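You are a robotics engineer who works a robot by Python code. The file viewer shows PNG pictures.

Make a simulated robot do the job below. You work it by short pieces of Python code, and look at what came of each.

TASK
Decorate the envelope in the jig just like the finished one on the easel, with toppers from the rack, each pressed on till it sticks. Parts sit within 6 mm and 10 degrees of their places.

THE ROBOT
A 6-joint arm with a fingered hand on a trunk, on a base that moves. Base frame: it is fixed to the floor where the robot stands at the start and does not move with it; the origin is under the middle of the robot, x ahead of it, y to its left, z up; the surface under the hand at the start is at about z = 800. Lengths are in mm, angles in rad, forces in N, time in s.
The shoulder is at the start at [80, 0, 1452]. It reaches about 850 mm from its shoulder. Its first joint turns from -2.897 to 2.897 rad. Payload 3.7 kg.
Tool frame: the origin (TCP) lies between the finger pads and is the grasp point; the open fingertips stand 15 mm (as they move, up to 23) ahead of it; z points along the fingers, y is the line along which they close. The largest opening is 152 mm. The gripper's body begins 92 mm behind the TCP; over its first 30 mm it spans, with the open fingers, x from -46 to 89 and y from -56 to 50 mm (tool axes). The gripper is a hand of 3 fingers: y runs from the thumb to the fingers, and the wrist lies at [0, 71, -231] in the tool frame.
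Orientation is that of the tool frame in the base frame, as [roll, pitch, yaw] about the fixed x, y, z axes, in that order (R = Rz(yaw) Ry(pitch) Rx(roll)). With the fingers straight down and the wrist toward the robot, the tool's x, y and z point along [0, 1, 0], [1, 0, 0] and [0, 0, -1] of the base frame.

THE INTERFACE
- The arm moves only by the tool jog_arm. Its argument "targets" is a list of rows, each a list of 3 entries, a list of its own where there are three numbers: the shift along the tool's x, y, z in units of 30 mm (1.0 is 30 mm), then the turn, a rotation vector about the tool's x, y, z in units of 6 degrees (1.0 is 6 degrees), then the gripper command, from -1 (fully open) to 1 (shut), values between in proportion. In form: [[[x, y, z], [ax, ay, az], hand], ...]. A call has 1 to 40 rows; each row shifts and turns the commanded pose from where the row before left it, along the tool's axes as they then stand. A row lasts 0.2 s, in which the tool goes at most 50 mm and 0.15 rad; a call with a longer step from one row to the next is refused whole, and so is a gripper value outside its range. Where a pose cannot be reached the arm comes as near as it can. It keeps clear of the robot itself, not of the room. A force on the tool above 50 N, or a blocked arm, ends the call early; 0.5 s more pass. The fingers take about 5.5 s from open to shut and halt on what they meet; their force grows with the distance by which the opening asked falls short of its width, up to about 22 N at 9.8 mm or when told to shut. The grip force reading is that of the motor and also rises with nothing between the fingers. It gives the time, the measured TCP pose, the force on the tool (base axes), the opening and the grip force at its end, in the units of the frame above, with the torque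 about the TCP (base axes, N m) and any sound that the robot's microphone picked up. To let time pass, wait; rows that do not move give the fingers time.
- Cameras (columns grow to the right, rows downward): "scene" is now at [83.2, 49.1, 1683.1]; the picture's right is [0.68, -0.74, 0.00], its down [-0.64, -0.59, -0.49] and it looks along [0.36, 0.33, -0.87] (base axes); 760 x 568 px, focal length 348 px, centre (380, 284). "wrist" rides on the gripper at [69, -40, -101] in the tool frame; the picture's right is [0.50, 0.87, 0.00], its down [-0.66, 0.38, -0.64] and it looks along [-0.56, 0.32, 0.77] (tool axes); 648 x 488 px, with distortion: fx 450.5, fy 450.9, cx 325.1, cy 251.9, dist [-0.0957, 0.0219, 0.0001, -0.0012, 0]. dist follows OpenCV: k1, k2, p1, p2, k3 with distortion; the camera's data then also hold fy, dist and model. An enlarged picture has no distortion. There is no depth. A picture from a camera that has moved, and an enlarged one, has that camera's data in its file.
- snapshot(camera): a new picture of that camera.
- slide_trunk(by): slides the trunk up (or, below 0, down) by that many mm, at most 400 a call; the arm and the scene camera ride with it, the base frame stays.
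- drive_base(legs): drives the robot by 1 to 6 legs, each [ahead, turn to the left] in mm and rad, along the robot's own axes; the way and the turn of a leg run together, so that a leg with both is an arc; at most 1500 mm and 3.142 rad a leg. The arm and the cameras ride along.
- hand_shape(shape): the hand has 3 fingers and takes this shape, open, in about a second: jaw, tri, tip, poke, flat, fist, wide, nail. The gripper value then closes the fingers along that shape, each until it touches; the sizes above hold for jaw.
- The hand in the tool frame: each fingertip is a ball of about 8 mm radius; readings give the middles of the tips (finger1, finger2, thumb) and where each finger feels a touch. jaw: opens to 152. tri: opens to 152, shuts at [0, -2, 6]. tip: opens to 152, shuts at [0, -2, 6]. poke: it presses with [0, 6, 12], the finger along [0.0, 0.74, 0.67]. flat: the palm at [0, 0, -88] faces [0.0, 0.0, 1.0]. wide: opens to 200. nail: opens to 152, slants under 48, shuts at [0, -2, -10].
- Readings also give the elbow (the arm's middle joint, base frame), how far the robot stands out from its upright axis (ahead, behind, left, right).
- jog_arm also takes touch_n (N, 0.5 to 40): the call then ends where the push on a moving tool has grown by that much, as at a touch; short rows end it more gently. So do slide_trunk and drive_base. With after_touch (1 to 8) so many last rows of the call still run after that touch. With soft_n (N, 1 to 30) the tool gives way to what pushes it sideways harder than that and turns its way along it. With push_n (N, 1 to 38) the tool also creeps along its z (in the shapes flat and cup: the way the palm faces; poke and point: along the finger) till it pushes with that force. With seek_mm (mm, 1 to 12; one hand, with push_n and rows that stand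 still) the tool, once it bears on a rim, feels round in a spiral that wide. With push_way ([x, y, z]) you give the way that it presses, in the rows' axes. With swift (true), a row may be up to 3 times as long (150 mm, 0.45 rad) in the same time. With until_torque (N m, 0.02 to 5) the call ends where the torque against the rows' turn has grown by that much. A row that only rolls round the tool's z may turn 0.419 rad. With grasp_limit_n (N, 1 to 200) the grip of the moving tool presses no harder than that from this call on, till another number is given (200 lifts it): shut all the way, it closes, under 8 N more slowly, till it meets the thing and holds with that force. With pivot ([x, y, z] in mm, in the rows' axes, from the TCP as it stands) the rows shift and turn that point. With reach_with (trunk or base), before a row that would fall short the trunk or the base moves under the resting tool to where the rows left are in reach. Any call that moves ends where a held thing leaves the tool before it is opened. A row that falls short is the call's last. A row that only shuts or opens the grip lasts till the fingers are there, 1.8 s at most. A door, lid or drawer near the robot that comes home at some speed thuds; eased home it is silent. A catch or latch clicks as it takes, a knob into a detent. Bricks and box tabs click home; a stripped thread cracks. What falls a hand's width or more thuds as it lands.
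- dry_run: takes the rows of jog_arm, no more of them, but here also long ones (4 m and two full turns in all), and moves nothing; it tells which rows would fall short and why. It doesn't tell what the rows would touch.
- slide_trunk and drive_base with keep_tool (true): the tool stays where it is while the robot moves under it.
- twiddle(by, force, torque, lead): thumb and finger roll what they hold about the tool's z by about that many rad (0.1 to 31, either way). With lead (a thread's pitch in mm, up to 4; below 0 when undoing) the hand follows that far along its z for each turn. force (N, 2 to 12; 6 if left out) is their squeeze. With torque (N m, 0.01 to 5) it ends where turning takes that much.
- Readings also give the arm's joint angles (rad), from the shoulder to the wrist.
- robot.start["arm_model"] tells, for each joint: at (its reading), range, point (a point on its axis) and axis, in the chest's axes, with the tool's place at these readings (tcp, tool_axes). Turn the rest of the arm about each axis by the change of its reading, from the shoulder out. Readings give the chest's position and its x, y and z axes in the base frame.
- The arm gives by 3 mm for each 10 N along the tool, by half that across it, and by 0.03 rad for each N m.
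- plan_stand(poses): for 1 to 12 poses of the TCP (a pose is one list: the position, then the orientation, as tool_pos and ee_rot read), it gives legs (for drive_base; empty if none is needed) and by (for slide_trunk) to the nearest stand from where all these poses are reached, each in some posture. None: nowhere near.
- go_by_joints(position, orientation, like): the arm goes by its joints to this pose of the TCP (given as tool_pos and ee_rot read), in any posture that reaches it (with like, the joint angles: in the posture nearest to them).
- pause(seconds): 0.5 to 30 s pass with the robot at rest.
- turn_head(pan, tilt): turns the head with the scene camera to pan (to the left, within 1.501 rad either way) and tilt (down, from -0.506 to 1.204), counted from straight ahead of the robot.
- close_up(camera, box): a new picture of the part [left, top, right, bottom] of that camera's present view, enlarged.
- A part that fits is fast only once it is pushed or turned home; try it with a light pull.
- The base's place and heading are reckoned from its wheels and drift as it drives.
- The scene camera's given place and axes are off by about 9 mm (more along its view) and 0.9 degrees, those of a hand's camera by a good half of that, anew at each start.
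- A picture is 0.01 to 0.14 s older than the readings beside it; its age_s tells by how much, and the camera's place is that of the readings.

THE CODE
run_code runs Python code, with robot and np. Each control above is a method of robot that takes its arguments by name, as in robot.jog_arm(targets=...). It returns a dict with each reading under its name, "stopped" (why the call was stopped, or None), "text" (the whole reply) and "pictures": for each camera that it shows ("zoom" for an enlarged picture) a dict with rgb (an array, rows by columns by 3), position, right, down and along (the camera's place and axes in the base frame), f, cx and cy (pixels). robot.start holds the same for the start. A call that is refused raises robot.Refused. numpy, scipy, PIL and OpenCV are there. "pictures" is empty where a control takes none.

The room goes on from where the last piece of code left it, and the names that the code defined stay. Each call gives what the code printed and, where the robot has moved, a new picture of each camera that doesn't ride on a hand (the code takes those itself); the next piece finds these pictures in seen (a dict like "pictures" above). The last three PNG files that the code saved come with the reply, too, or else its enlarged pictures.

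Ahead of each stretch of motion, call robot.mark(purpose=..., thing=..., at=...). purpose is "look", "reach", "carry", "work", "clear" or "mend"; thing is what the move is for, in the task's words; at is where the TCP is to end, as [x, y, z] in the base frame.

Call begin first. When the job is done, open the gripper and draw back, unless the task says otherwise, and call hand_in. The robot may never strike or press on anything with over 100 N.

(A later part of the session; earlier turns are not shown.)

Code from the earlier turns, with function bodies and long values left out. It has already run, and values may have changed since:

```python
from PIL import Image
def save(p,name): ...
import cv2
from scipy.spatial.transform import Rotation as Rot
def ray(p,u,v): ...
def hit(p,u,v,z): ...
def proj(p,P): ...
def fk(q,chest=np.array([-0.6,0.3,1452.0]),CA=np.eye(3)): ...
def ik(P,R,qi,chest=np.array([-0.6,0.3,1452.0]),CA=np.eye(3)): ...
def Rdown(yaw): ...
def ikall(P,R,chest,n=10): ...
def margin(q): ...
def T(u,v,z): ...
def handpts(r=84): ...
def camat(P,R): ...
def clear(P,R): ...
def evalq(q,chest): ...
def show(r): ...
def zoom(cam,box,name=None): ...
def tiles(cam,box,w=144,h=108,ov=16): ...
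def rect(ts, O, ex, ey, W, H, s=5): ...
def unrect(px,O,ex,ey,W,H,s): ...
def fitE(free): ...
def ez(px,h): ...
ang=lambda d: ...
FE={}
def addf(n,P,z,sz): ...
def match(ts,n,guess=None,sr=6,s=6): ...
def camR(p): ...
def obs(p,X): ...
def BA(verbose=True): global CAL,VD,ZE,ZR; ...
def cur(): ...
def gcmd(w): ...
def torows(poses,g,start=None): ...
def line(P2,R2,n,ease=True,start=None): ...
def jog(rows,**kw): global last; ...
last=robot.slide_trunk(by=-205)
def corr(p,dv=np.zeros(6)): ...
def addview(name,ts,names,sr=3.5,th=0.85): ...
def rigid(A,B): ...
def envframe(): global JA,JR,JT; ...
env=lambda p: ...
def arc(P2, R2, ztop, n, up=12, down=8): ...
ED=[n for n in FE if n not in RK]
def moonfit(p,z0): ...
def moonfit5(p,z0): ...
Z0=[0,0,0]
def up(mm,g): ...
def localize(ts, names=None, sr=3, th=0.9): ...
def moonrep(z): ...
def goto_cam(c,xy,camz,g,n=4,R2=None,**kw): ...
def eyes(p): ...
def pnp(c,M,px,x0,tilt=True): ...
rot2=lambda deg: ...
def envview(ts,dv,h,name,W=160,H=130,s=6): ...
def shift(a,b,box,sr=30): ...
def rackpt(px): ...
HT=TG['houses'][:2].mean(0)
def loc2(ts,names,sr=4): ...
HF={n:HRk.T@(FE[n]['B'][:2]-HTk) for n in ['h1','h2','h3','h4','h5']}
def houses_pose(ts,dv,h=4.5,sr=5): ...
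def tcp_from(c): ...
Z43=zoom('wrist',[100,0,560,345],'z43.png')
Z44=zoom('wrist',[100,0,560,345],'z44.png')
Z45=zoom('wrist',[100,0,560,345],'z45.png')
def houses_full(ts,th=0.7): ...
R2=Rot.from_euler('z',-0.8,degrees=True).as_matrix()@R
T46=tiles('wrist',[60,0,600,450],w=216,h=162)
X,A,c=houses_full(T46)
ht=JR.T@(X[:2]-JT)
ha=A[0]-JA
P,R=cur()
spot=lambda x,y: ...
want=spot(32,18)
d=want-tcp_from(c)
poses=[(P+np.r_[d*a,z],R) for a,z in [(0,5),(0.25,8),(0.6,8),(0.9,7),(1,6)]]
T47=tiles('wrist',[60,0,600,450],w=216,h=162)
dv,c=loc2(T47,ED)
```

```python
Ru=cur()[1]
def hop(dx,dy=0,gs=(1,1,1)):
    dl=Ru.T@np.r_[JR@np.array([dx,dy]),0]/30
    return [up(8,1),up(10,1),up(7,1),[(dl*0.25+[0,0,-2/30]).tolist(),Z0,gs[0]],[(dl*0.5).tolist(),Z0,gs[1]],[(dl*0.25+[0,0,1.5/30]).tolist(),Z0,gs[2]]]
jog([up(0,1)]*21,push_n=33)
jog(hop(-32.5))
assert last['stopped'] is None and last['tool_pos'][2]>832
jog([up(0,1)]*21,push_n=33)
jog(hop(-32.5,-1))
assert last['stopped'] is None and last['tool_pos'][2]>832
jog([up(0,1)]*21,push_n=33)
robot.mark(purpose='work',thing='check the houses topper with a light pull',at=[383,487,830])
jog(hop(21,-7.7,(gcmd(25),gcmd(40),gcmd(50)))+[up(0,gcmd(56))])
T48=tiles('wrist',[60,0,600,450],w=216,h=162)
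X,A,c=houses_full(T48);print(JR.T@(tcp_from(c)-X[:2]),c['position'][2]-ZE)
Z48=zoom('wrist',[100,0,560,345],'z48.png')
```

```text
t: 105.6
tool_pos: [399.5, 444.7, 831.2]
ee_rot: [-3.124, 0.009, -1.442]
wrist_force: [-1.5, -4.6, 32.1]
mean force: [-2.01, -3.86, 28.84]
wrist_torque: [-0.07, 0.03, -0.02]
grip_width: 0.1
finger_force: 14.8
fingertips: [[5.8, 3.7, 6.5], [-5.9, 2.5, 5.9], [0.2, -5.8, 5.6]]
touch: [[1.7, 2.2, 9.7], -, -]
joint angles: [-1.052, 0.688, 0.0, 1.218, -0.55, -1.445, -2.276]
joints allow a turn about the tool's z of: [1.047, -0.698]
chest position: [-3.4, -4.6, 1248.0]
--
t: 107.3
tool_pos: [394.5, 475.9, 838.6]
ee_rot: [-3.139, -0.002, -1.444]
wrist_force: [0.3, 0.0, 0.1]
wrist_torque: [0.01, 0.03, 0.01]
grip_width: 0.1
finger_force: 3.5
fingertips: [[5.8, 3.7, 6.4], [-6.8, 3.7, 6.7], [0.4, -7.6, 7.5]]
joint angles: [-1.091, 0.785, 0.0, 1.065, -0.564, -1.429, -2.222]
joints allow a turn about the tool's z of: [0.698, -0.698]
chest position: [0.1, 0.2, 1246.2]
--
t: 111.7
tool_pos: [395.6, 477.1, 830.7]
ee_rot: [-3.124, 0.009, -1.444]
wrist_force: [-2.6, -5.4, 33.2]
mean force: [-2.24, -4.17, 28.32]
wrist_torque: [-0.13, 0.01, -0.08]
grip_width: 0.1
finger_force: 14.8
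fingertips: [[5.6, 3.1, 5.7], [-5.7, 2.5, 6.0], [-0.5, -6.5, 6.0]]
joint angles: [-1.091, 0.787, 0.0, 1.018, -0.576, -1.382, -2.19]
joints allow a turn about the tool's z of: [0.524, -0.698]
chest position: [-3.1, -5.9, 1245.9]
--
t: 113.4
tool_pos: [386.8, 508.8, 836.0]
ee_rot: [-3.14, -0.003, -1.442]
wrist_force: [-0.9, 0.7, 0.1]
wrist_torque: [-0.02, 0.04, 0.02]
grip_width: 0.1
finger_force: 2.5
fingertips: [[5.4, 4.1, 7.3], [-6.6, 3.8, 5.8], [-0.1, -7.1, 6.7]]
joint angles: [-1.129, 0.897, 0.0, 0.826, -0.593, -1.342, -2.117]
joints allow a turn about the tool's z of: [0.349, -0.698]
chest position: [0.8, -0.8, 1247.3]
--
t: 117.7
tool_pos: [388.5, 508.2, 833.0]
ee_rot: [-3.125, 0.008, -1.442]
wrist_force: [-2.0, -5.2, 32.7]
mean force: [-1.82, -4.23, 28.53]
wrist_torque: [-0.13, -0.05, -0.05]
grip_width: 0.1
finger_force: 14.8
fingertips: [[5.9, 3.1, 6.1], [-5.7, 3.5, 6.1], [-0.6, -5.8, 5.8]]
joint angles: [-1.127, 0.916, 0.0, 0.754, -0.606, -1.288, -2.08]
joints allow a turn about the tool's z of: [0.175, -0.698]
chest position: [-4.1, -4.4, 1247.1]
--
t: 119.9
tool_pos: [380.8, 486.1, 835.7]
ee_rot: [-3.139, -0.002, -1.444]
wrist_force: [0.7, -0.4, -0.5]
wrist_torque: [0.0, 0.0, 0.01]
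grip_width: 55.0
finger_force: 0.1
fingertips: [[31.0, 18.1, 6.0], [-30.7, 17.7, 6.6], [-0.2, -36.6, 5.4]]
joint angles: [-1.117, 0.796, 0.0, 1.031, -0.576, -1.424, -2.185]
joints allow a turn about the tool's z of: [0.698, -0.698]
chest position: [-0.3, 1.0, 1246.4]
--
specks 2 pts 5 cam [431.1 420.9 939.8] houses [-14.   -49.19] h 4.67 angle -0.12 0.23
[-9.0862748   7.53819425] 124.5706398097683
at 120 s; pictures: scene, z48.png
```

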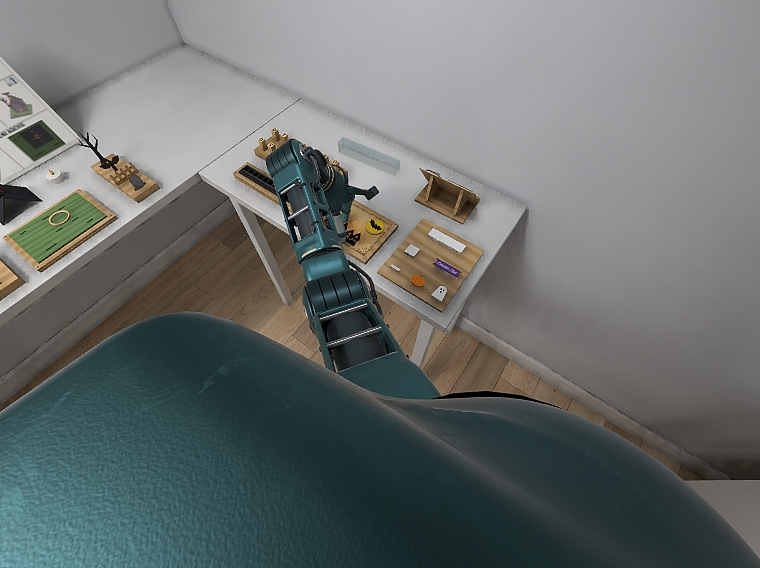

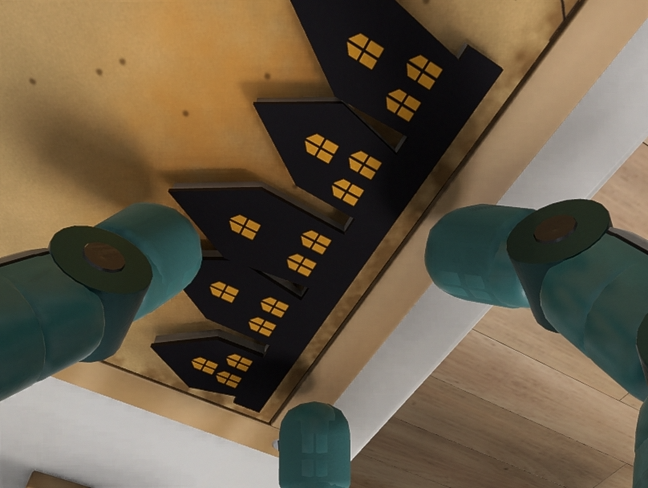

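```python
ht=JR.T@(X[:2]-JT);ha=A[0]-JA
P,R=cur();d=np.r_[env(ht+rot2(ha)@np.array([-11.4,8.6]))-tcp_from(c),ZE+118.8-c['position'][2]];print(d)
g=gcmd(32)
jog(torows(line(P+d,R,2),gcmd(55))+[up(0,g)],grasp_limit_n=3)
Z49=zoom('wrist',[100,0,560,345],'z49.png')
f=max(0,last['wrist_force'][2]);s=(2.0+0.6*f)/2
jog([up(s,g),up(s,g),up(0,g),up(0,g)])
Z50=zoom('wrist',[100,0,560,345],'z50.png')
for z in (Z49,Z50): houses_full([z])
```

```text
[ 0.74619645  2.42734776 -5.77063981]
t: 121.9
tool_pos: [383.3, 487.9, 831.3]
ee_rot: [-3.139, -0.002, -1.444]
wrist_force: [0.0, -0.8, 1.2]
wrist_torque: [0.01, 0.0, -0.02]
grip_width: 35.2
finger_force: 3.1
fingertips: [[22.1, 13.2, 6.3], [-23.3, 13.0, 6.4], [0.2, -26.8, 6.8]]
touch: [[22.4, 8.0, 15.0], [-24.3, 7.8, 14.9], [-1.0, -28.7, 16.1]]
joint angles: [-1.119, 0.805, 0.0, 0.997, -0.579, -1.401, -2.169]
joints allow a turn about the tool's z of: [0.524, -0.698]
chest position: [-0.5, 0.9, 1246.4]
--
t: 122.8
tool_pos: [383.5, 488.2, 833.8]
ee_rot: [-3.139, -0.002, -1.444]
wrist_force: [0.0, -0.6, -0.4]
mean force: [-0.05, 0.2, 0.05]
wrist_torque: [-0.02, -0.03, -0.02]
grip_width: 35.3
finger_force: 3.0
fingertips: [[21.1, 11.8, 5.6], [-22.0, 11.4, 6.5], [0.2, -28.4, 7.0]]
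touch: [[21.5, 7.5, 15.3], [-23.6, 7.7, 14.2], [-1.1, -29.7, 15.9]]
joint angles: [-1.117, 0.805, 0.0, 1.005, -0.578, -1.408, -2.175]
joints allow a turn about the tool's z of: [0.524, -0.698]
chest position: [-0.3, 0.9, 1246.4]
--
specks 2 pts 5 cam [432.3 423.9 935.3] houses [-13.96 -49.18] h 4.6 angle -0.07 0.12
specks 3 pts 5 cam [431.9 423.5 937.2] houses [-13.83 -49.02] h 6.8 angle -0.24 0.2
at 123 s; pictures: scene, z49.png, z50.png
```

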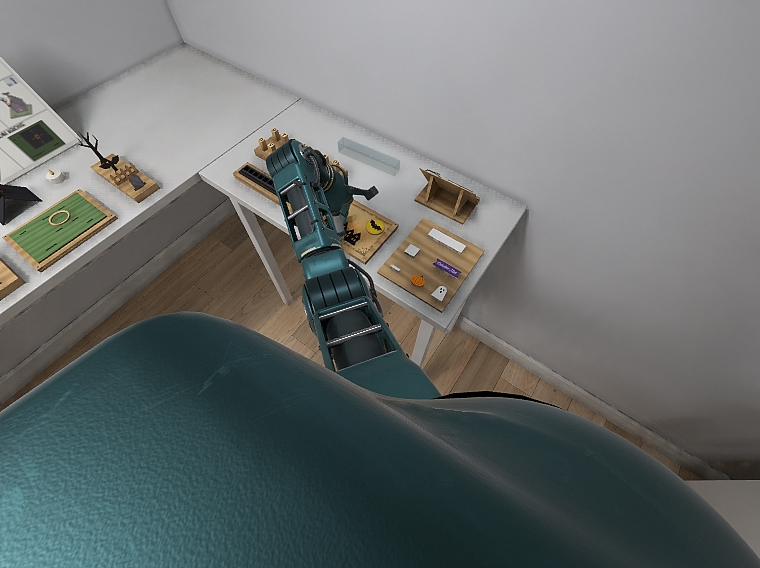

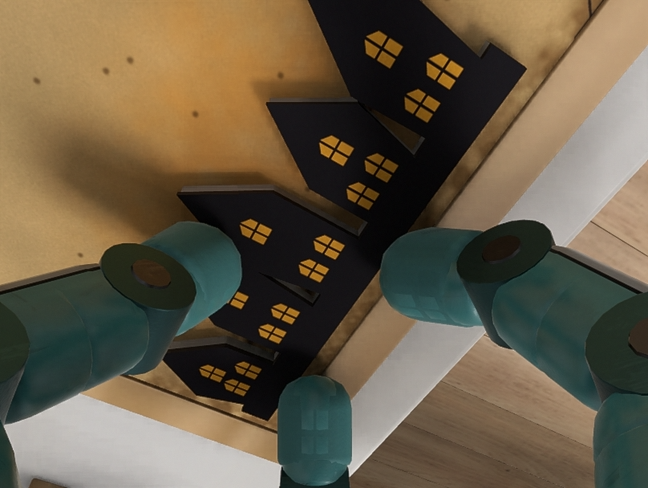

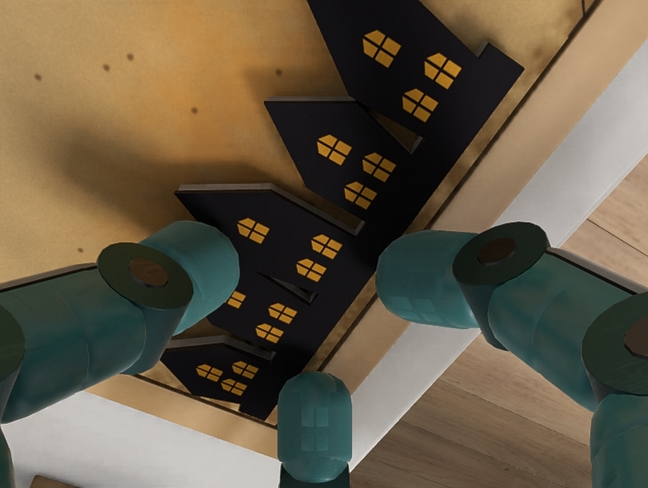

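```python
T50=tiles('wrist',[60,0,600,450],w=216,h=162)
def track(tsA,cA,tsB,cB,pts,h,sz=6,sr=3,s=10):
    out=[]
    for p in pts:
        O=np.r_[env(p),ZE+h];ex=np.r_[JR[:,0],0];ey=np.r_[JR[:,1],0]
        a=rect([corr(t,cA) for t in tsA],O,ex,ey,sz,sz,s);b=rect([corr(t,cB) for t in tsB],O,ex,ey,sz+2*sr,sz+2*sr,s)
        def f(a):
            g=np.log(a.astype(np.float32).mean(2)+10);return cv2.GaussianBlur(g,(0,0),1.5)-cv2.GaussianBlur(g,(0,0),12)
        c=cv2.matchTemplate(f(b),f(a),cv2.TM_CCOEFF_NORMED);j,i=np.unravel_index(c.argmax(),c.shape)
        out.append((np.round(p,0).tolist(),round(float(i/s-sr),1),round(float(-(j/s-sr)),1),round(float(c.max()),2)))
    return out
dv48,_=localize(T48,ED,sr=2.5,th=0.7);dv50,_=localize(T50,ED,sr=2.5,th=0.7)
dots=[JR.T@(FE[n]['B'][:2]-JT) for n in ('d4','d8','d9')]+[np.array([-1.2,16.4]),np.array([2.9,13.0])]
print('dots',track(T48,dv48,T50,dv50,dots,0,4))
print('edge texture',track(T48,dv48,T50,dv50,[np.array([x,-52.8]) for x in (-45,-30,-20,5,15,25,35)],0,3,1.5))
print('houses',track(T48,dv48,T50,dv50,[ht+m for m in HF.values()],4.6,12))
a=envview(T48,dv48,0,'a.png',170,130,6)[300:];b=envview(T50,dv50,0,'a.png',170,130,6)[300:]
Image.fromarray(np.vstack([a,b])).save('ab.png')
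S50=zoom('scene',[325,205,405,265],'s50.png')
Z51=zoom('wrist',[150,200,330,335],'z51.png')
```

```text
dots [([-9.0, 28.0], 0.0, -0.0, 0.98), ([-0.0, -1.0], 0.0, -0.0, 0.98), ([14.0, -12.0], -0.7, 3.0, 0.58), ([-1.0, 16.0], 0.0, -0.0, 0.99), ([3.0, 13.0], 0.0, -0.0, 0.99)]
edge texture [([-45.0, -53.0], 1.5, 0.4, 0.48), ([-30.0, -53.0], -0.9, -0.6, 0.78), ([-20.0, -53.0], 0.2, -0.5, 0.66), ([5.0, -53.0], 0.3, -0.6, 0.36), ([15.0, -53.0], -0.8, -0.7, 0.68), ([25.0, -53.0], 1.5, 1.3, 0.66), ([35.0, -53.0], 1.5, 0.8, 0.43)]
houses [([-56.0, -33.0], -1.7, -0.3, 0.96), ([-34.0, -33.0], -1.3, -0.4, 0.91), ([-15.0, -21.0], -0.8, -0.2, 0.93), ([7.0, -32.0], -0.5, -0.5, 0.97), ([27.0, -31.0], -0.1, -0.5, 0.96)]
at 123 s; pictures: ab.png, s50.png, z51.png
```

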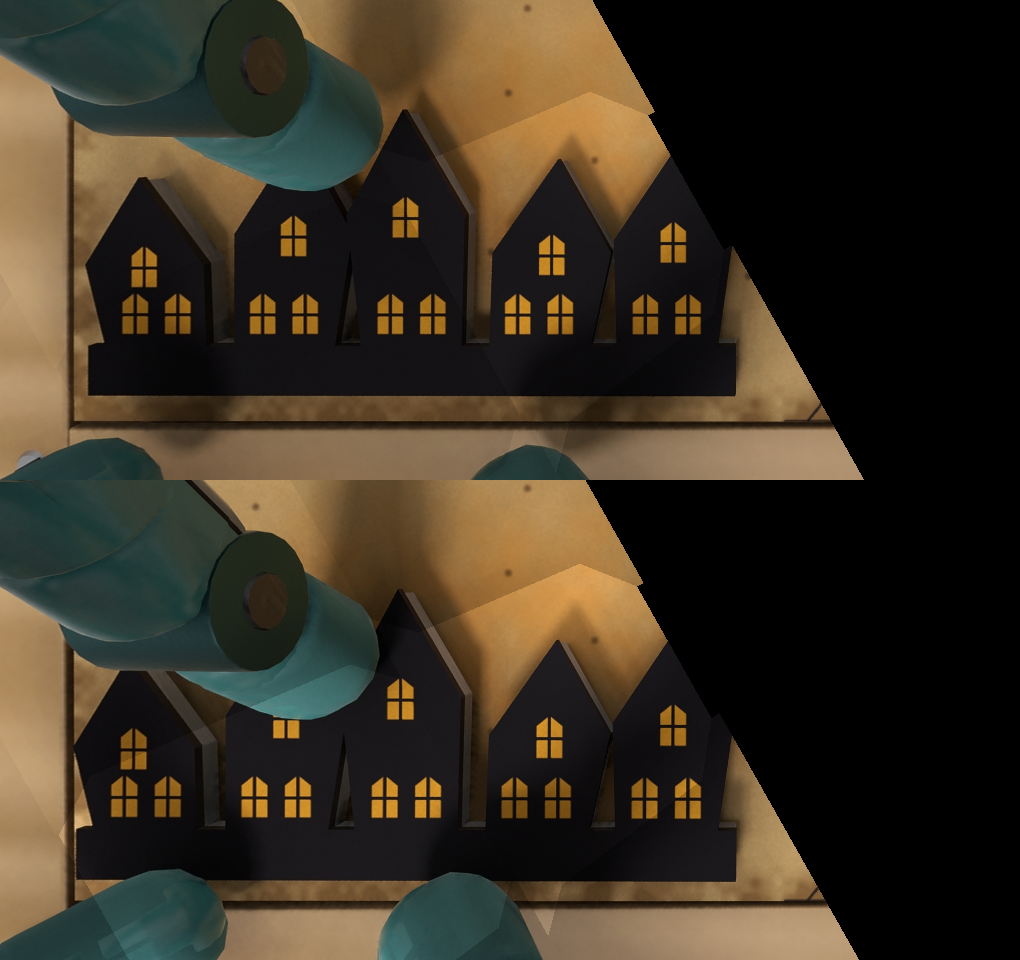

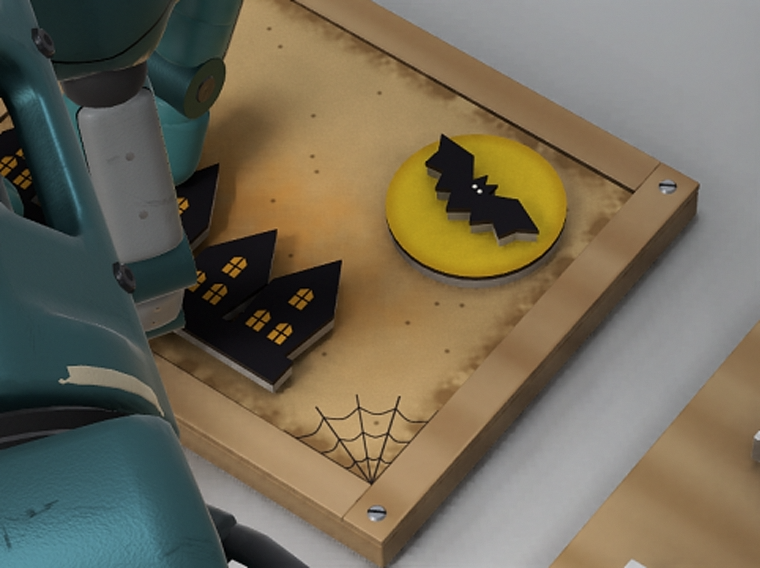

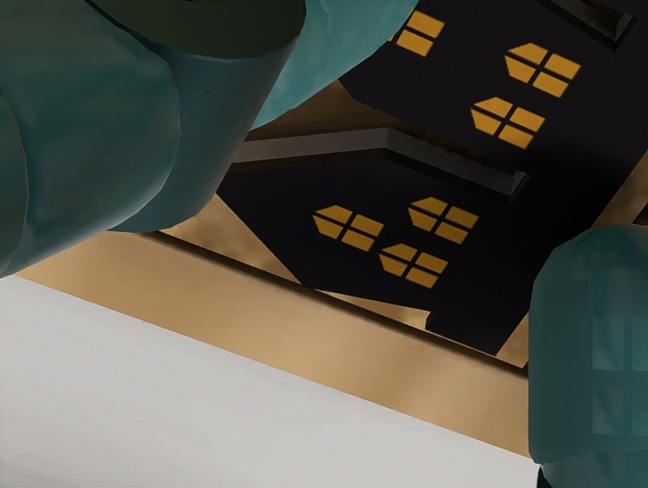

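```python
X47,A47,_=houses_full(T47)
P,R=cur();d=JR@np.array([-0.1,-2.3])
robot.mark(purpose='mend',thing='houses topper: lift clear and set it down again',at=[round(P[0]+d[0]),round(P[1]+d[1]),831])
poses=[(P+np.r_[d*a,z],R) for a,z in [(0,5),(0.1,15),(0.3,30),(0.6,43),(1,50),(1.2,50),(1.2,43),(1.1,30),(1,17),(1,8),(1,2),(1,-1),(1,-2.5)]]
jog(torows(poses,gcmd(32)))
T52=tiles('wrist',[60,0,600,450],w=216,h=162)
ht=HT.copy();X,A,c=houses_full(T52)
Z52=zoom('wrist',[100,0,560,345],'z52.png')
```

```text
specks 5 pts 2 cam [447.3 379.9 940.6] houses [-14.19 -49.29] h 4.46 angle -0.09 0.0
t: 125.7
tool_pos: [382.0, 489.0, 831.0]
ee_rot: [-3.139, -0.002, -1.444]
wrist_force: [-0.4, 0.9, -0.4]
wrist_torque: [0.02, 0.02, -0.03]
grip_width: 35.3
finger_force: 3.4
fingertips: [[21.1, 11.8, 5.6], [-21.4, 11.8, 6.1], [0.2, -28.4, 7.0]]
touch: [[21.6, 7.2, 14.6], [-23.2, 7.4, 14.8], [-1.5, -30.4, 16.1]]
joint angles: [-1.121, 0.799, 0.0, 1.007, -0.579, -1.41, -2.171]
joints allow a turn about the tool's z of: [0.698, -0.698]
chest position: [-0.3, 0.9, 1246.4]
--
specks 3 pts 5 cam [429.8 423.4 935.4] houses [-14.08 -51.27] h 4.88 angle -0.28 0.47
at 126 s; pictures: scene, z52.png
```

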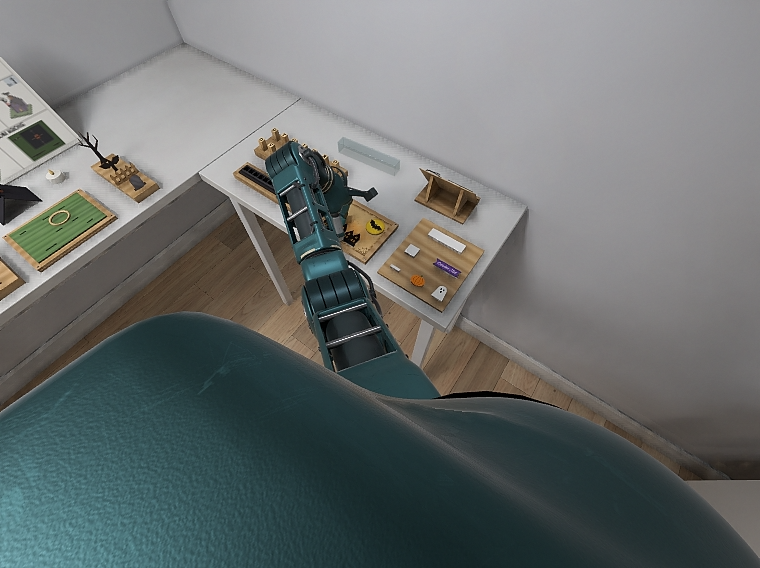

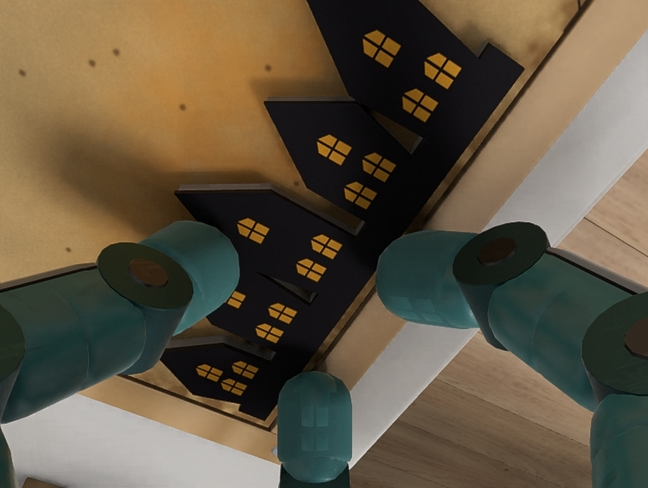

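```python
ht=JR.T@(X[:2]-JT);ha=A[0]-JA
P,R=cur();want=env(ht+rot2(ha)@np.array([0,21.0]));d=want-tcp_from(c)
robot.mark(purpose='work',thing='press the houses topper on',at=[round(want[0]),round(want[1]),832])
poses=[(P+np.r_[d*a,z],R) for a,z in [(0,5),(0.4,7),(0.85,7),(1,6)]]
jog([up(0,gcmd(46))]+torows(poses,[gcmd(w) for w in (46,46,30,16)])+[up(0,1)],grasp_limit_n=15)
T53=tiles('wrist',[60,0,600,450],w=216,h=162)
X,A,c=houses_full(T53);print(JR.T@(tcp_from(c)-X[:2]),c['position'][2]-ZE)
Z53=zoom('wrist',[100,0,560,345],'z53.png')
```

```text
t: 128.7
tool_pos: [394.4, 478.5, 837.1]
ee_rot: [-3.139, -0.002, -1.444]
wrist_force: [-0.6, -0.7, 1.1]
wrist_torque: [0.03, -0.03, 0.01]
grip_width: 0.0
finger_force: 2.9
fingertips: [[7.0, 4.6, 7.2], [-6.6, 4.1, 6.9], [0.0, -7.9, 7.5]]
joint angles: [-1.091, 0.791, 0.0, 1.049, -0.565, -1.419, -2.213]
joints allow a turn about the tool's z of: [0.698, -0.698]
chest position: [-0.3, 1.0, 1246.4]
--
specks 5 pts 3 cam [443.2 413.6 941.2] houses [-14.73 -51.73] h 4.66 angle -0.83 0.23
[ 0.6366338 21.0019116] 125.90336206834627
at 129 s; pictures: scene, z53.png
```

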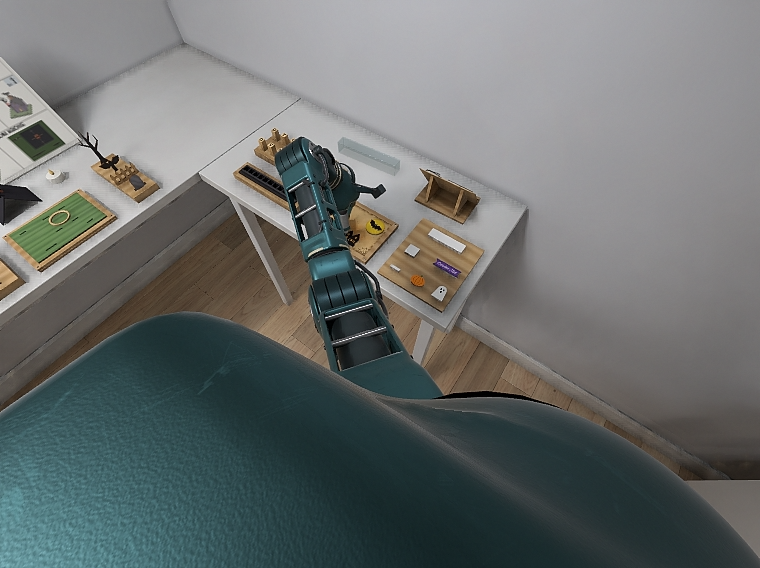

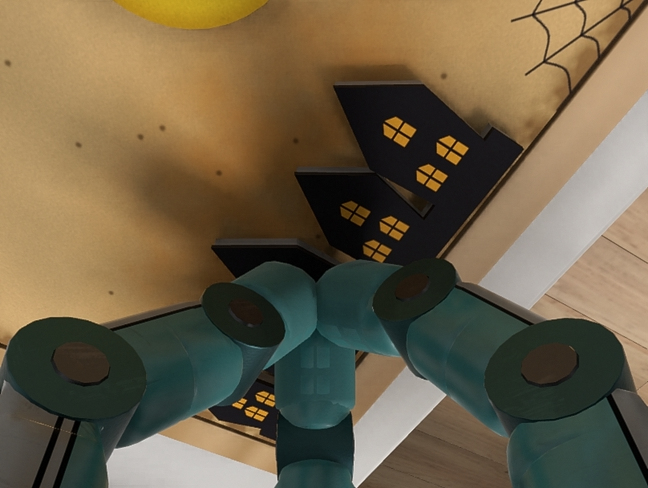

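```python
Ru=cur()[1]
def brow(v,g=1): return [(Ru.T@np.array(v,float)/30).tolist(),[0,0,0],float(g)]
def quiet(rows,**kw):
    global last
    last=robot.jog_arm(targets=rows,**kw);print(last['t'],last['tool_pos'],last['wrist_force'],last.get('mean force'),last['stopped'],[l for l in last['text'].split('\n') if 'sound' in l or 'heard' in l]);return last
def press(gap,F=43,hold=4.0):
    P=cur()[0];rad=P[:2]-[80,0];rad/=np.linalg.norm(rad)
    step=np.r_[-0.22*rad,-1];tot=step*14
    quiet([brow([0,0,-gap*0.6]),brow([0,0,-gap*0.4])]+[brow(step*k) for k in (2,3,4,5)]+[brow(Z0)]*3)
    f=np.array(last['mean force']);k=np.clip(f[2]/14,1.3,2.2)
    more=np.clip((F-f[2])/k,0,16);v=step*more+np.r_[np.clip(f[:2]/1.3*(F/max(f[2],10)),-3,3),0];tot=tot+v
    quiet([brow(v*a) for a in (0.3,0.3,0.25,0.15)]+[brow(Z0)]*int(hold/0.2))
    return tot
tot=press(3.6);print(tot)
Z54=zoom('wrist',[100,0,560,345],'z54.png')
```

```text
130.6 [392.8, 480.2, 831.7] [-0.9, 1.7, 20.6] [-0.68, 2.11, 20.28] None []
135.5 [392.6, 480.4, 831.4] [-1.4, -2.8, 42.7] [-0.99, -3.02, 42.86] None []
[ -4.69519246  -2.45785914 -29.68441815]
at 136 s; pictures: scene, z54.png
```

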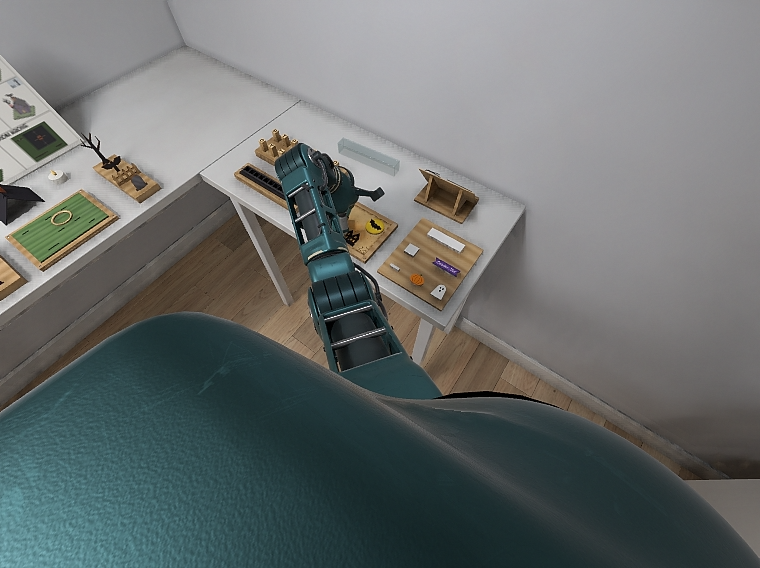

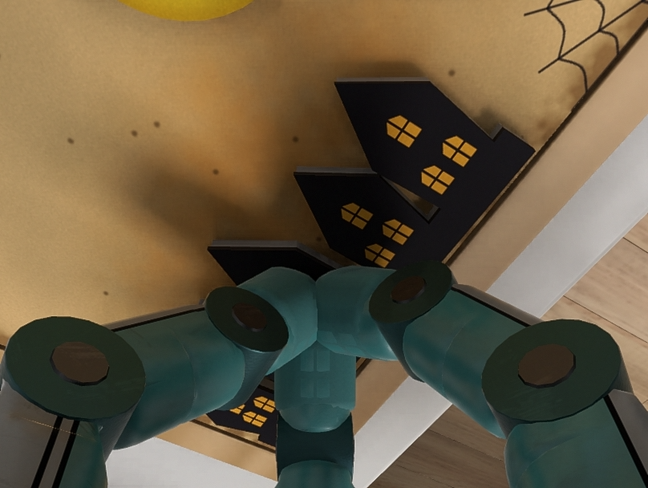

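```python
ht=JR.T@(X[:2]-JT);ha=A[0]-JA
dl=np.r_[JR@np.array([0,-32.5]),0]
w=env(ht+[0.6,-11.5]);robot.mark(purpose='work',thing='check that the houses topper holds',at=[round(w[0]),round(w[1]),831])
quiet([brow(-tot*a) for a in (0.2,0.3,0.3,0.2)]+[brow([0,0,5]),brow(dl*0.25+[0,0,1]),brow(dl*0.5),brow(dl*0.25-[0,0,2]),brow([0,0,-4]),brow([0,0,-2])])
T55=tiles('wrist',[0,0,600,450],w=216,h=162)
X,A,c=houses_full(T55);print(JR.T@(tcp_from(c)-X[:2]),c['position'][2]-ZE,last['fingertips'],last.get('touch'))
Z55=zoom('wrist',[0,0,460,345],'z55.png')
```

```text
137.9 [362.9, 473.0, 830.8] [-1.2, -0.3, -0.4] None None []
specks 5 pts 3 cam [411.3 408.8 935.6] houses [-14.82 -51.71] h 4.67 angle -0.94 0.05
[  0.88081088 -11.24773591] 120.28474000417486 [[6.6, 3.9, 6.2], [-5.6, 3.9, 7.0], [-0.6, -8.0, 5.9]] None
at 138 s; pictures: scene, z55.png
```

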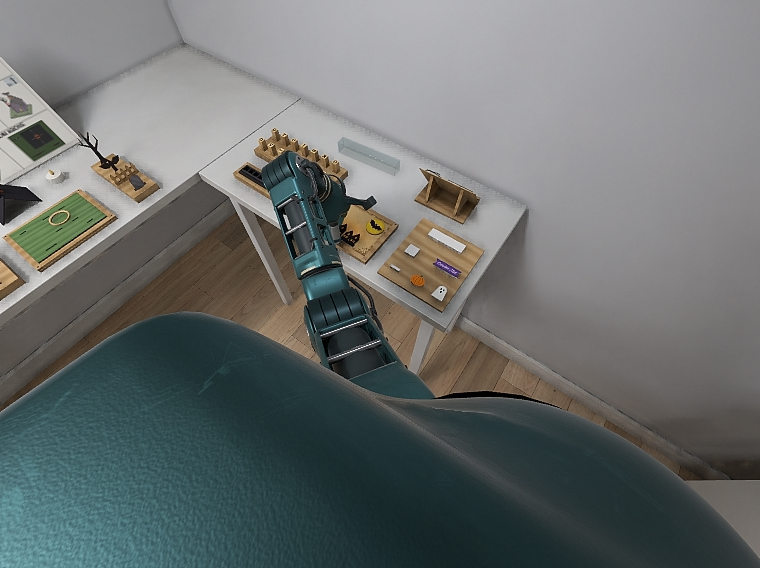

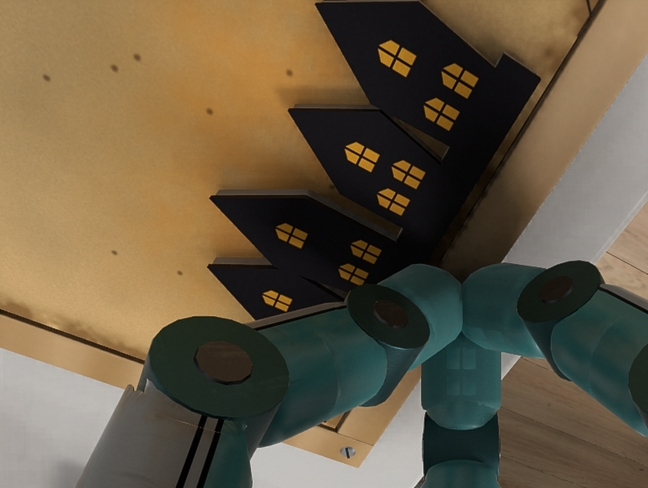

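```python
ey=np.r_[JR[:,1],0]
quiet([brow(ey*1.5+[0,0,-0.5]),brow(ey*1.5)]+[brow(Z0)]*3)
T56=tiles('wrist',[0,0,600,450],w=216,h=162)
X,A,c=houses_full(T56);print(JR.T@(tcp_from(c)-X[:2]),c['position'][2]-ZE,last['fingertips'],last.get('touch'))
Z56=zoom('wrist',[0,0,460,345],'z56.png')
```

```text
139.2 [365.2, 474.6, 830.8] [-1.3, -1.1, 1.6] [-1.17, -0.61, 1.04] None []
specks 5 pts 3 cam [413.4 410.1 935. ] houses [-14.8 -51.7] h 4.65 angle -0.93 0.09
[-0.10995426 -9.00572727] 119.73973138332053 [[6.6, 3.9, 6.2], [-5.6, 3.9, 7.0], [-0.6, -8.0, 5.9]] None
at 139 s; pictures: scene, z56.png
```

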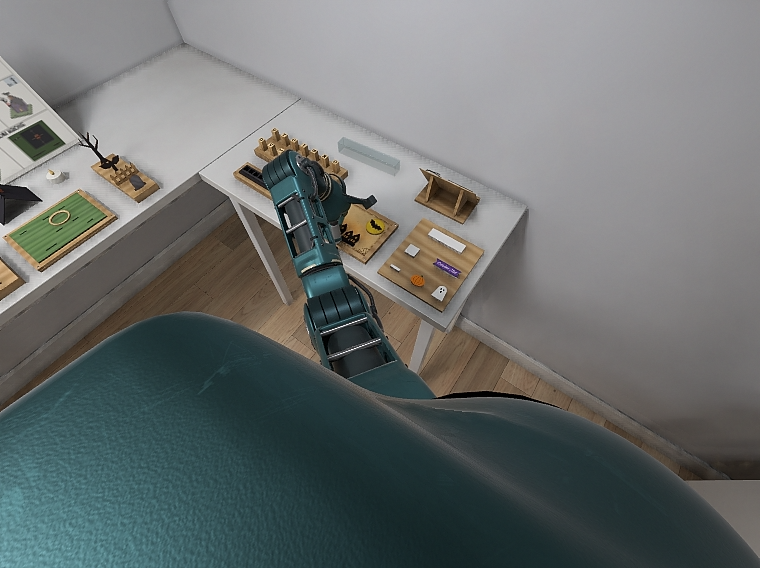

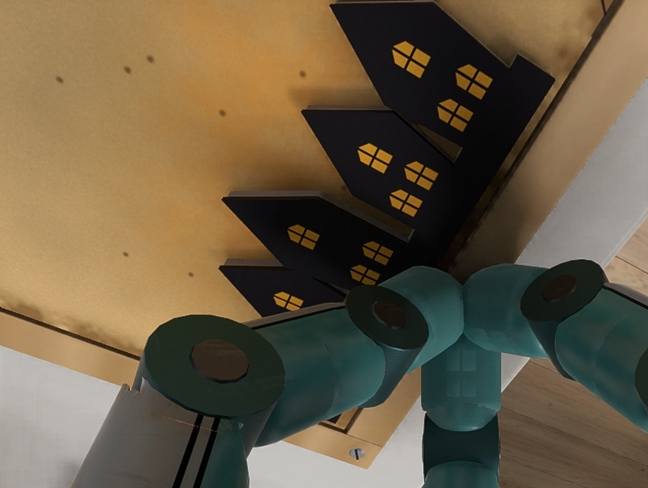

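```python
quiet([brow(ey*1.0+[0,0,0.8]),brow(ey*1.0+[0,0,0.2])]+[brow(Z0)]*4)
T57=tiles('wrist',[0,0,600,450],w=216,h=162)
X,A,c=houses_full(T57);print(JR.T@(tcp_from(c)-X[:2]),c['position'][2]-ZE,last['fingertips'],last.get('touch'),last['wrist_torque'])
Z57=zoom('wrist',[0,0,460,345],'z57.png')
```

```text
140.5 [367.1, 473.2, 832.5] [0.1, 0.4, 0.3] [-0.3, 0.02, 0.05] None []
specks 5 pts 3 cam [415.4 410.1 936.6] houses [-14.82 -51.69] h 4.71 angle -0.97 0.09
[ 0.19127493 -7.02857089] 121.36263362669479 [[6.6, 3.9, 6.2], [-6.1, 3.7, 6.1], [-0.3, -8.6, 5.0]] None [0.0, 0.01, -0.03]
at 141 s; pictures: scene, z57.png
```

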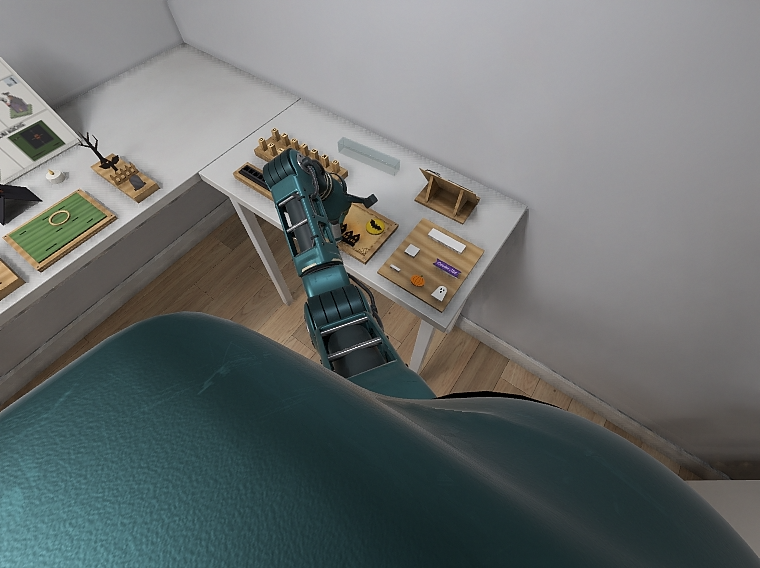

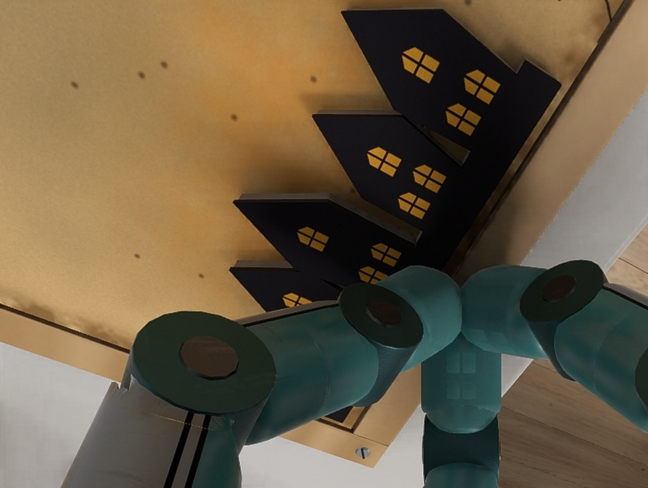

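```python
ht=JR.T@(X[:2]-JT);ha=A[0]-JA
d=np.r_[env(ht+rot2(ha)@np.array([-11.0,8.5]))-tcp_from(c),0];dz=ZE+119.0-c['position'][2]
w=tcp_from(c)+d[:2];robot.mark(purpose='work',thing='check the houses topper with a light pull',at=[round(w[0]),round(w[1]),830])
g=gcmd(52)
quiet([brow([0,0,5]),brow(d*0.5+[0,0,1],gcmd(25)),brow(d*0.5,gcmd(40)),brow(Z0,g),brow([0,0,-5],g),brow([0,0,dz-1],g)])
T58=tiles('wrist',[0,0,600,450],w=216,h=162)
X,A,c=houses_full(T58);print(JR.T@(tcp_from(c)-X[:2]),c['position'][2]-ZE,last['fingertips'],last.get('touch'),last['wrist_torque'])
Z58=zoom('wrist',[100,0,560,345],'z58.png')
```

```text
142.6 [382.2, 488.3, 828.2] [-0.2, -0.4, 0.2] None None []
specks 3 pts 5 cam [429.5 424.2 933.7] houses [-14.59 -51.7 ] h 4.87 angle -0.84 0.34
[-11.91592265   8.96027873] 118.4425005718756 [[29.6, 17.1, 5.5], [-29.5, 17.6, 6.9], [-0.1, -33.8, 6.0]] None [-0.03, 0.0, 0.0]
at 143 s; pictures: scene, z58.png
```

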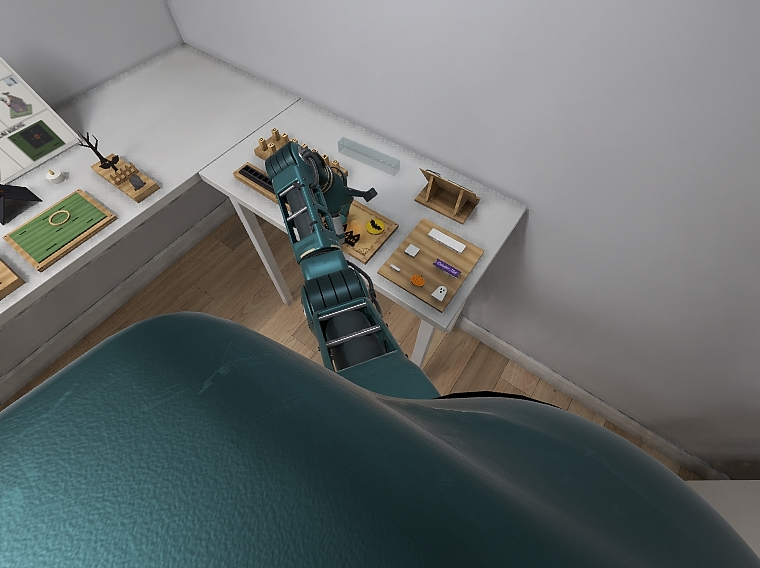

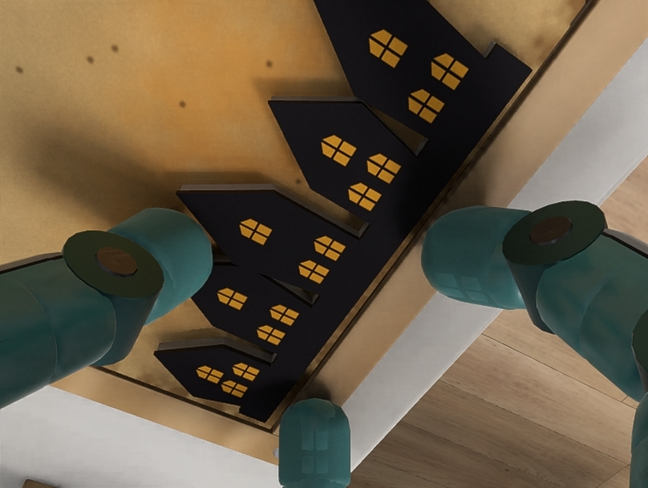

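```python
quiet([brow(ey*2.5,g),brow(ey*2.0,g),brow(ey*1.5,g)]+[brow(Z0,g)]*4)
T59=tiles('wrist',[0,0,600,450],w=216,h=162)
X,A,c=houses_full(T59);print(JR.T@(tcp_from(c)-X[:2]),c['position'][2]-ZE,last['fingertips'],last.get('touch'),last['wrist_torque'])
Z59=zoom('wrist',[100,0,560,345],'z59.png')
```

```text
144.2 [386.7, 489.0, 828.6] [-1.9, -0.9, 0.9] [-2.43, -0.36, 0.75] None []
specks 3 pts 5 cam [434.8 424.6 933.4] houses [-14.71 -51.74] h 4.62 angle -0.93 0.2
[-11.453471    14.31084099] 118.11702636968232 [[29.6, 17.1, 5.5], [-29.8, 17.0, 6.5], [-0.1, -33.8, 6.0]] [[31.2, 12.7, 14.2], [-31.1, 13.2, 14.1], None] [-0.07, 0.0, -0.01]
at 144 s; pictures: scene, z59.png
```

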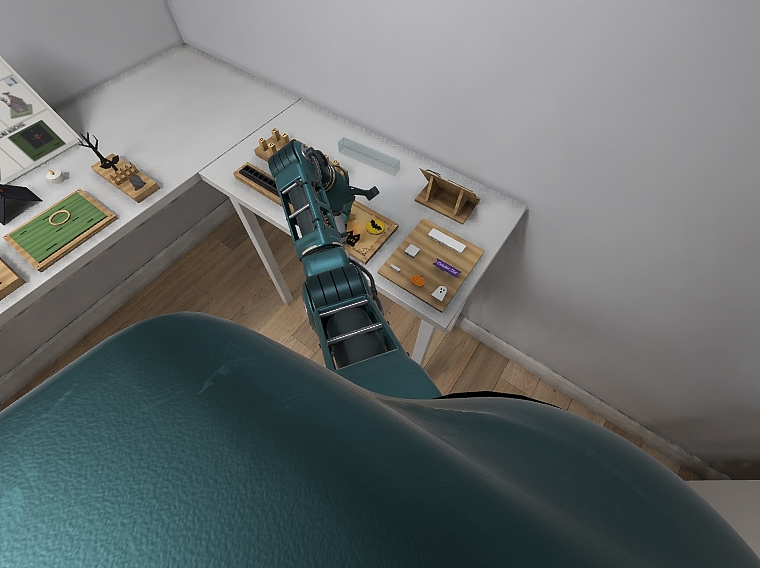

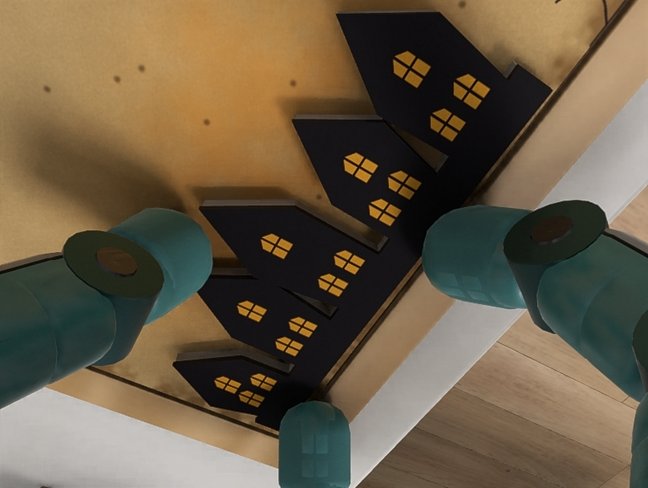

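```python
quiet([brow([0,0,0.9],g),brow([0,0,0.7],g)]+[brow(Z0,g)]*4)
T60=tiles('wrist',[0,0,600,450],w=216,h=162)
X,A,c=houses_full(T60);print(JR.T@(tcp_from(c)-X[:2]),c['position'][2]-ZE,last['fingertips'],last.get('touch'),last['wrist_torque'])
Z60=zoom('wrist',[100,0,560,345],'z60.png')
```

```text
145.6 [389.1, 488.6, 829.9] [-0.2, 0.4, -0.5] [-1.4, -0.48, 0.1] None []
specks 2 pts 5 cam [436.  424.4 934.3] houses [-14.83 -48.26] h 4.51 angle -0.92 0.26
[-11.01590678  12.10469088] 119.07338603692403 [[28.7, 16.5, 6.5], [-28.8, 17.2, 6.4], [-0.1, -33.8, 6.0]] None [-0.03, 0.0, 0.02]
at 146 s; pictures: scene, z60.png
```

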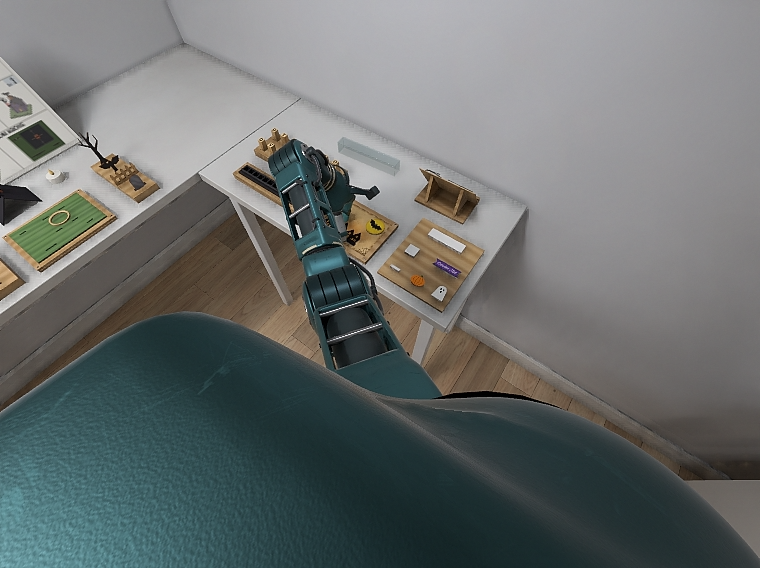

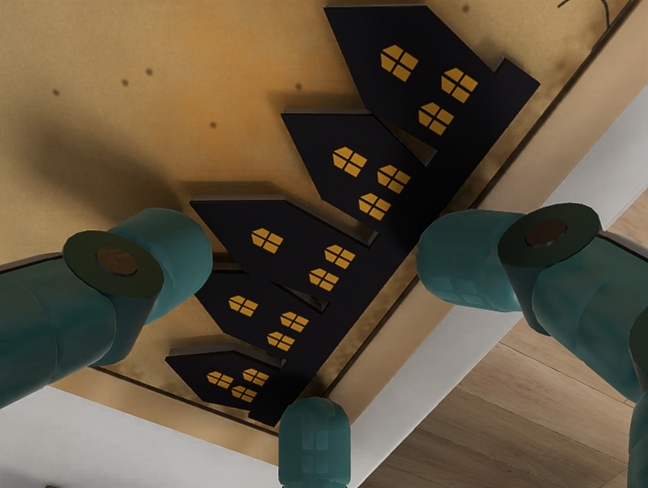

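```python
ht=JR.T@(X[:2]-JT);ha=A[0]-JA
robot.mark(purpose='mend',thing='houses topper: feel whether it is loose',at=[391,489,829])
quiet([brow(ey*0.3+[0,0,-1.6],g),brow(ey*1.2,g),brow(ey*1.3,g)]+[brow(Z0,g)]*3)
T61=tiles('wrist',[0,0,600,450],w=216,h=162)
X,A,c=houses_full(T61);print(JR.T@(tcp_from(c)-X[:2]),c['position'][2]-ZE,last['fingertips'],last.get('touch'),last['wrist_torque'])
Z61=zoom('wrist',[100,0,560,345],'z61.png')
```

```text
146.8 [390.4, 488.7, 827.6] [-0.3, -0.2, 0.2] [-0.05, -0.14, 0.16] None []
specks 3 pts 5 cam [437.4 424.7 933.1] houses [-15.05 -47.41] h 4.59 angle -1.23 0.27
[-10.8284555   12.49713572] 117.8159173644259 [[28.7, 16.5, 6.5], [-28.8, 17.2, 6.4], [-0.1, -33.8, 6.0]] None [-0.03, -0.01, 0.03]
at 147 s; pictures: scene, z61.png
```

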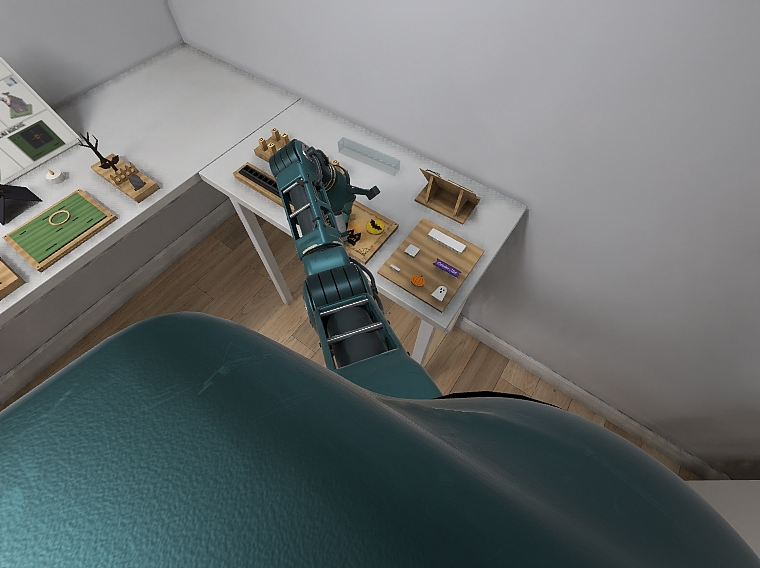

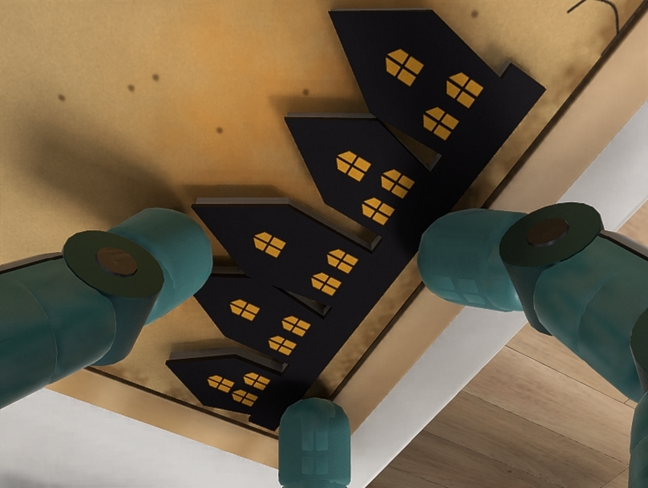

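```python
ht=JR.T@(X[:2]-JT);ha=A[0]-JA
d=np.r_[env(ht+rot2(ha)@np.array([-11.4,8.6]))-tcp_from(c),ZE+118.8-c['position'][2]];print(d)
robot.mark(purpose='mend',thing='houses topper: lift clear and set it down again',at=[383,488,831])
g=gcmd(32)
quiet([brow(d*0.6-ey*0.5,gcmd(52)),brow(d*0.4-ey*0.5,gcmd(52)),brow(Z0,g)],grasp_limit_n=3);print(last.get('touch'),last['finger_force'])
T62=tiles('wrist',[0,0,600,450],w=216,h=162)
X,A,c=houses_full(T62);print(JR.T@(tcp_from(c)-X[:2]),c['position'][2]-ZE)
Z62=zoom('wrist',[100,0,560,345],'z62.png')
```

```text
[-3.67151672 -0.14245169  0.98408264]
148.6 [384.5, 488.4, 828.9] [-2.3, -0.2, 1.9] None None []
[[25.4, 9.2, 15.3], [-26.2, 8.6, 14.4], [-1.2, -27.8, 14.2]] 3.5
specks 3 pts 5 cam [432.9 423.8 933.7] houses [-14.16 -49.99] h 4.8 angle -0.27 0.36
[-11.40476438  10.45136197] 118.472381035652
at 149 s; pictures: scene, z62.png
```

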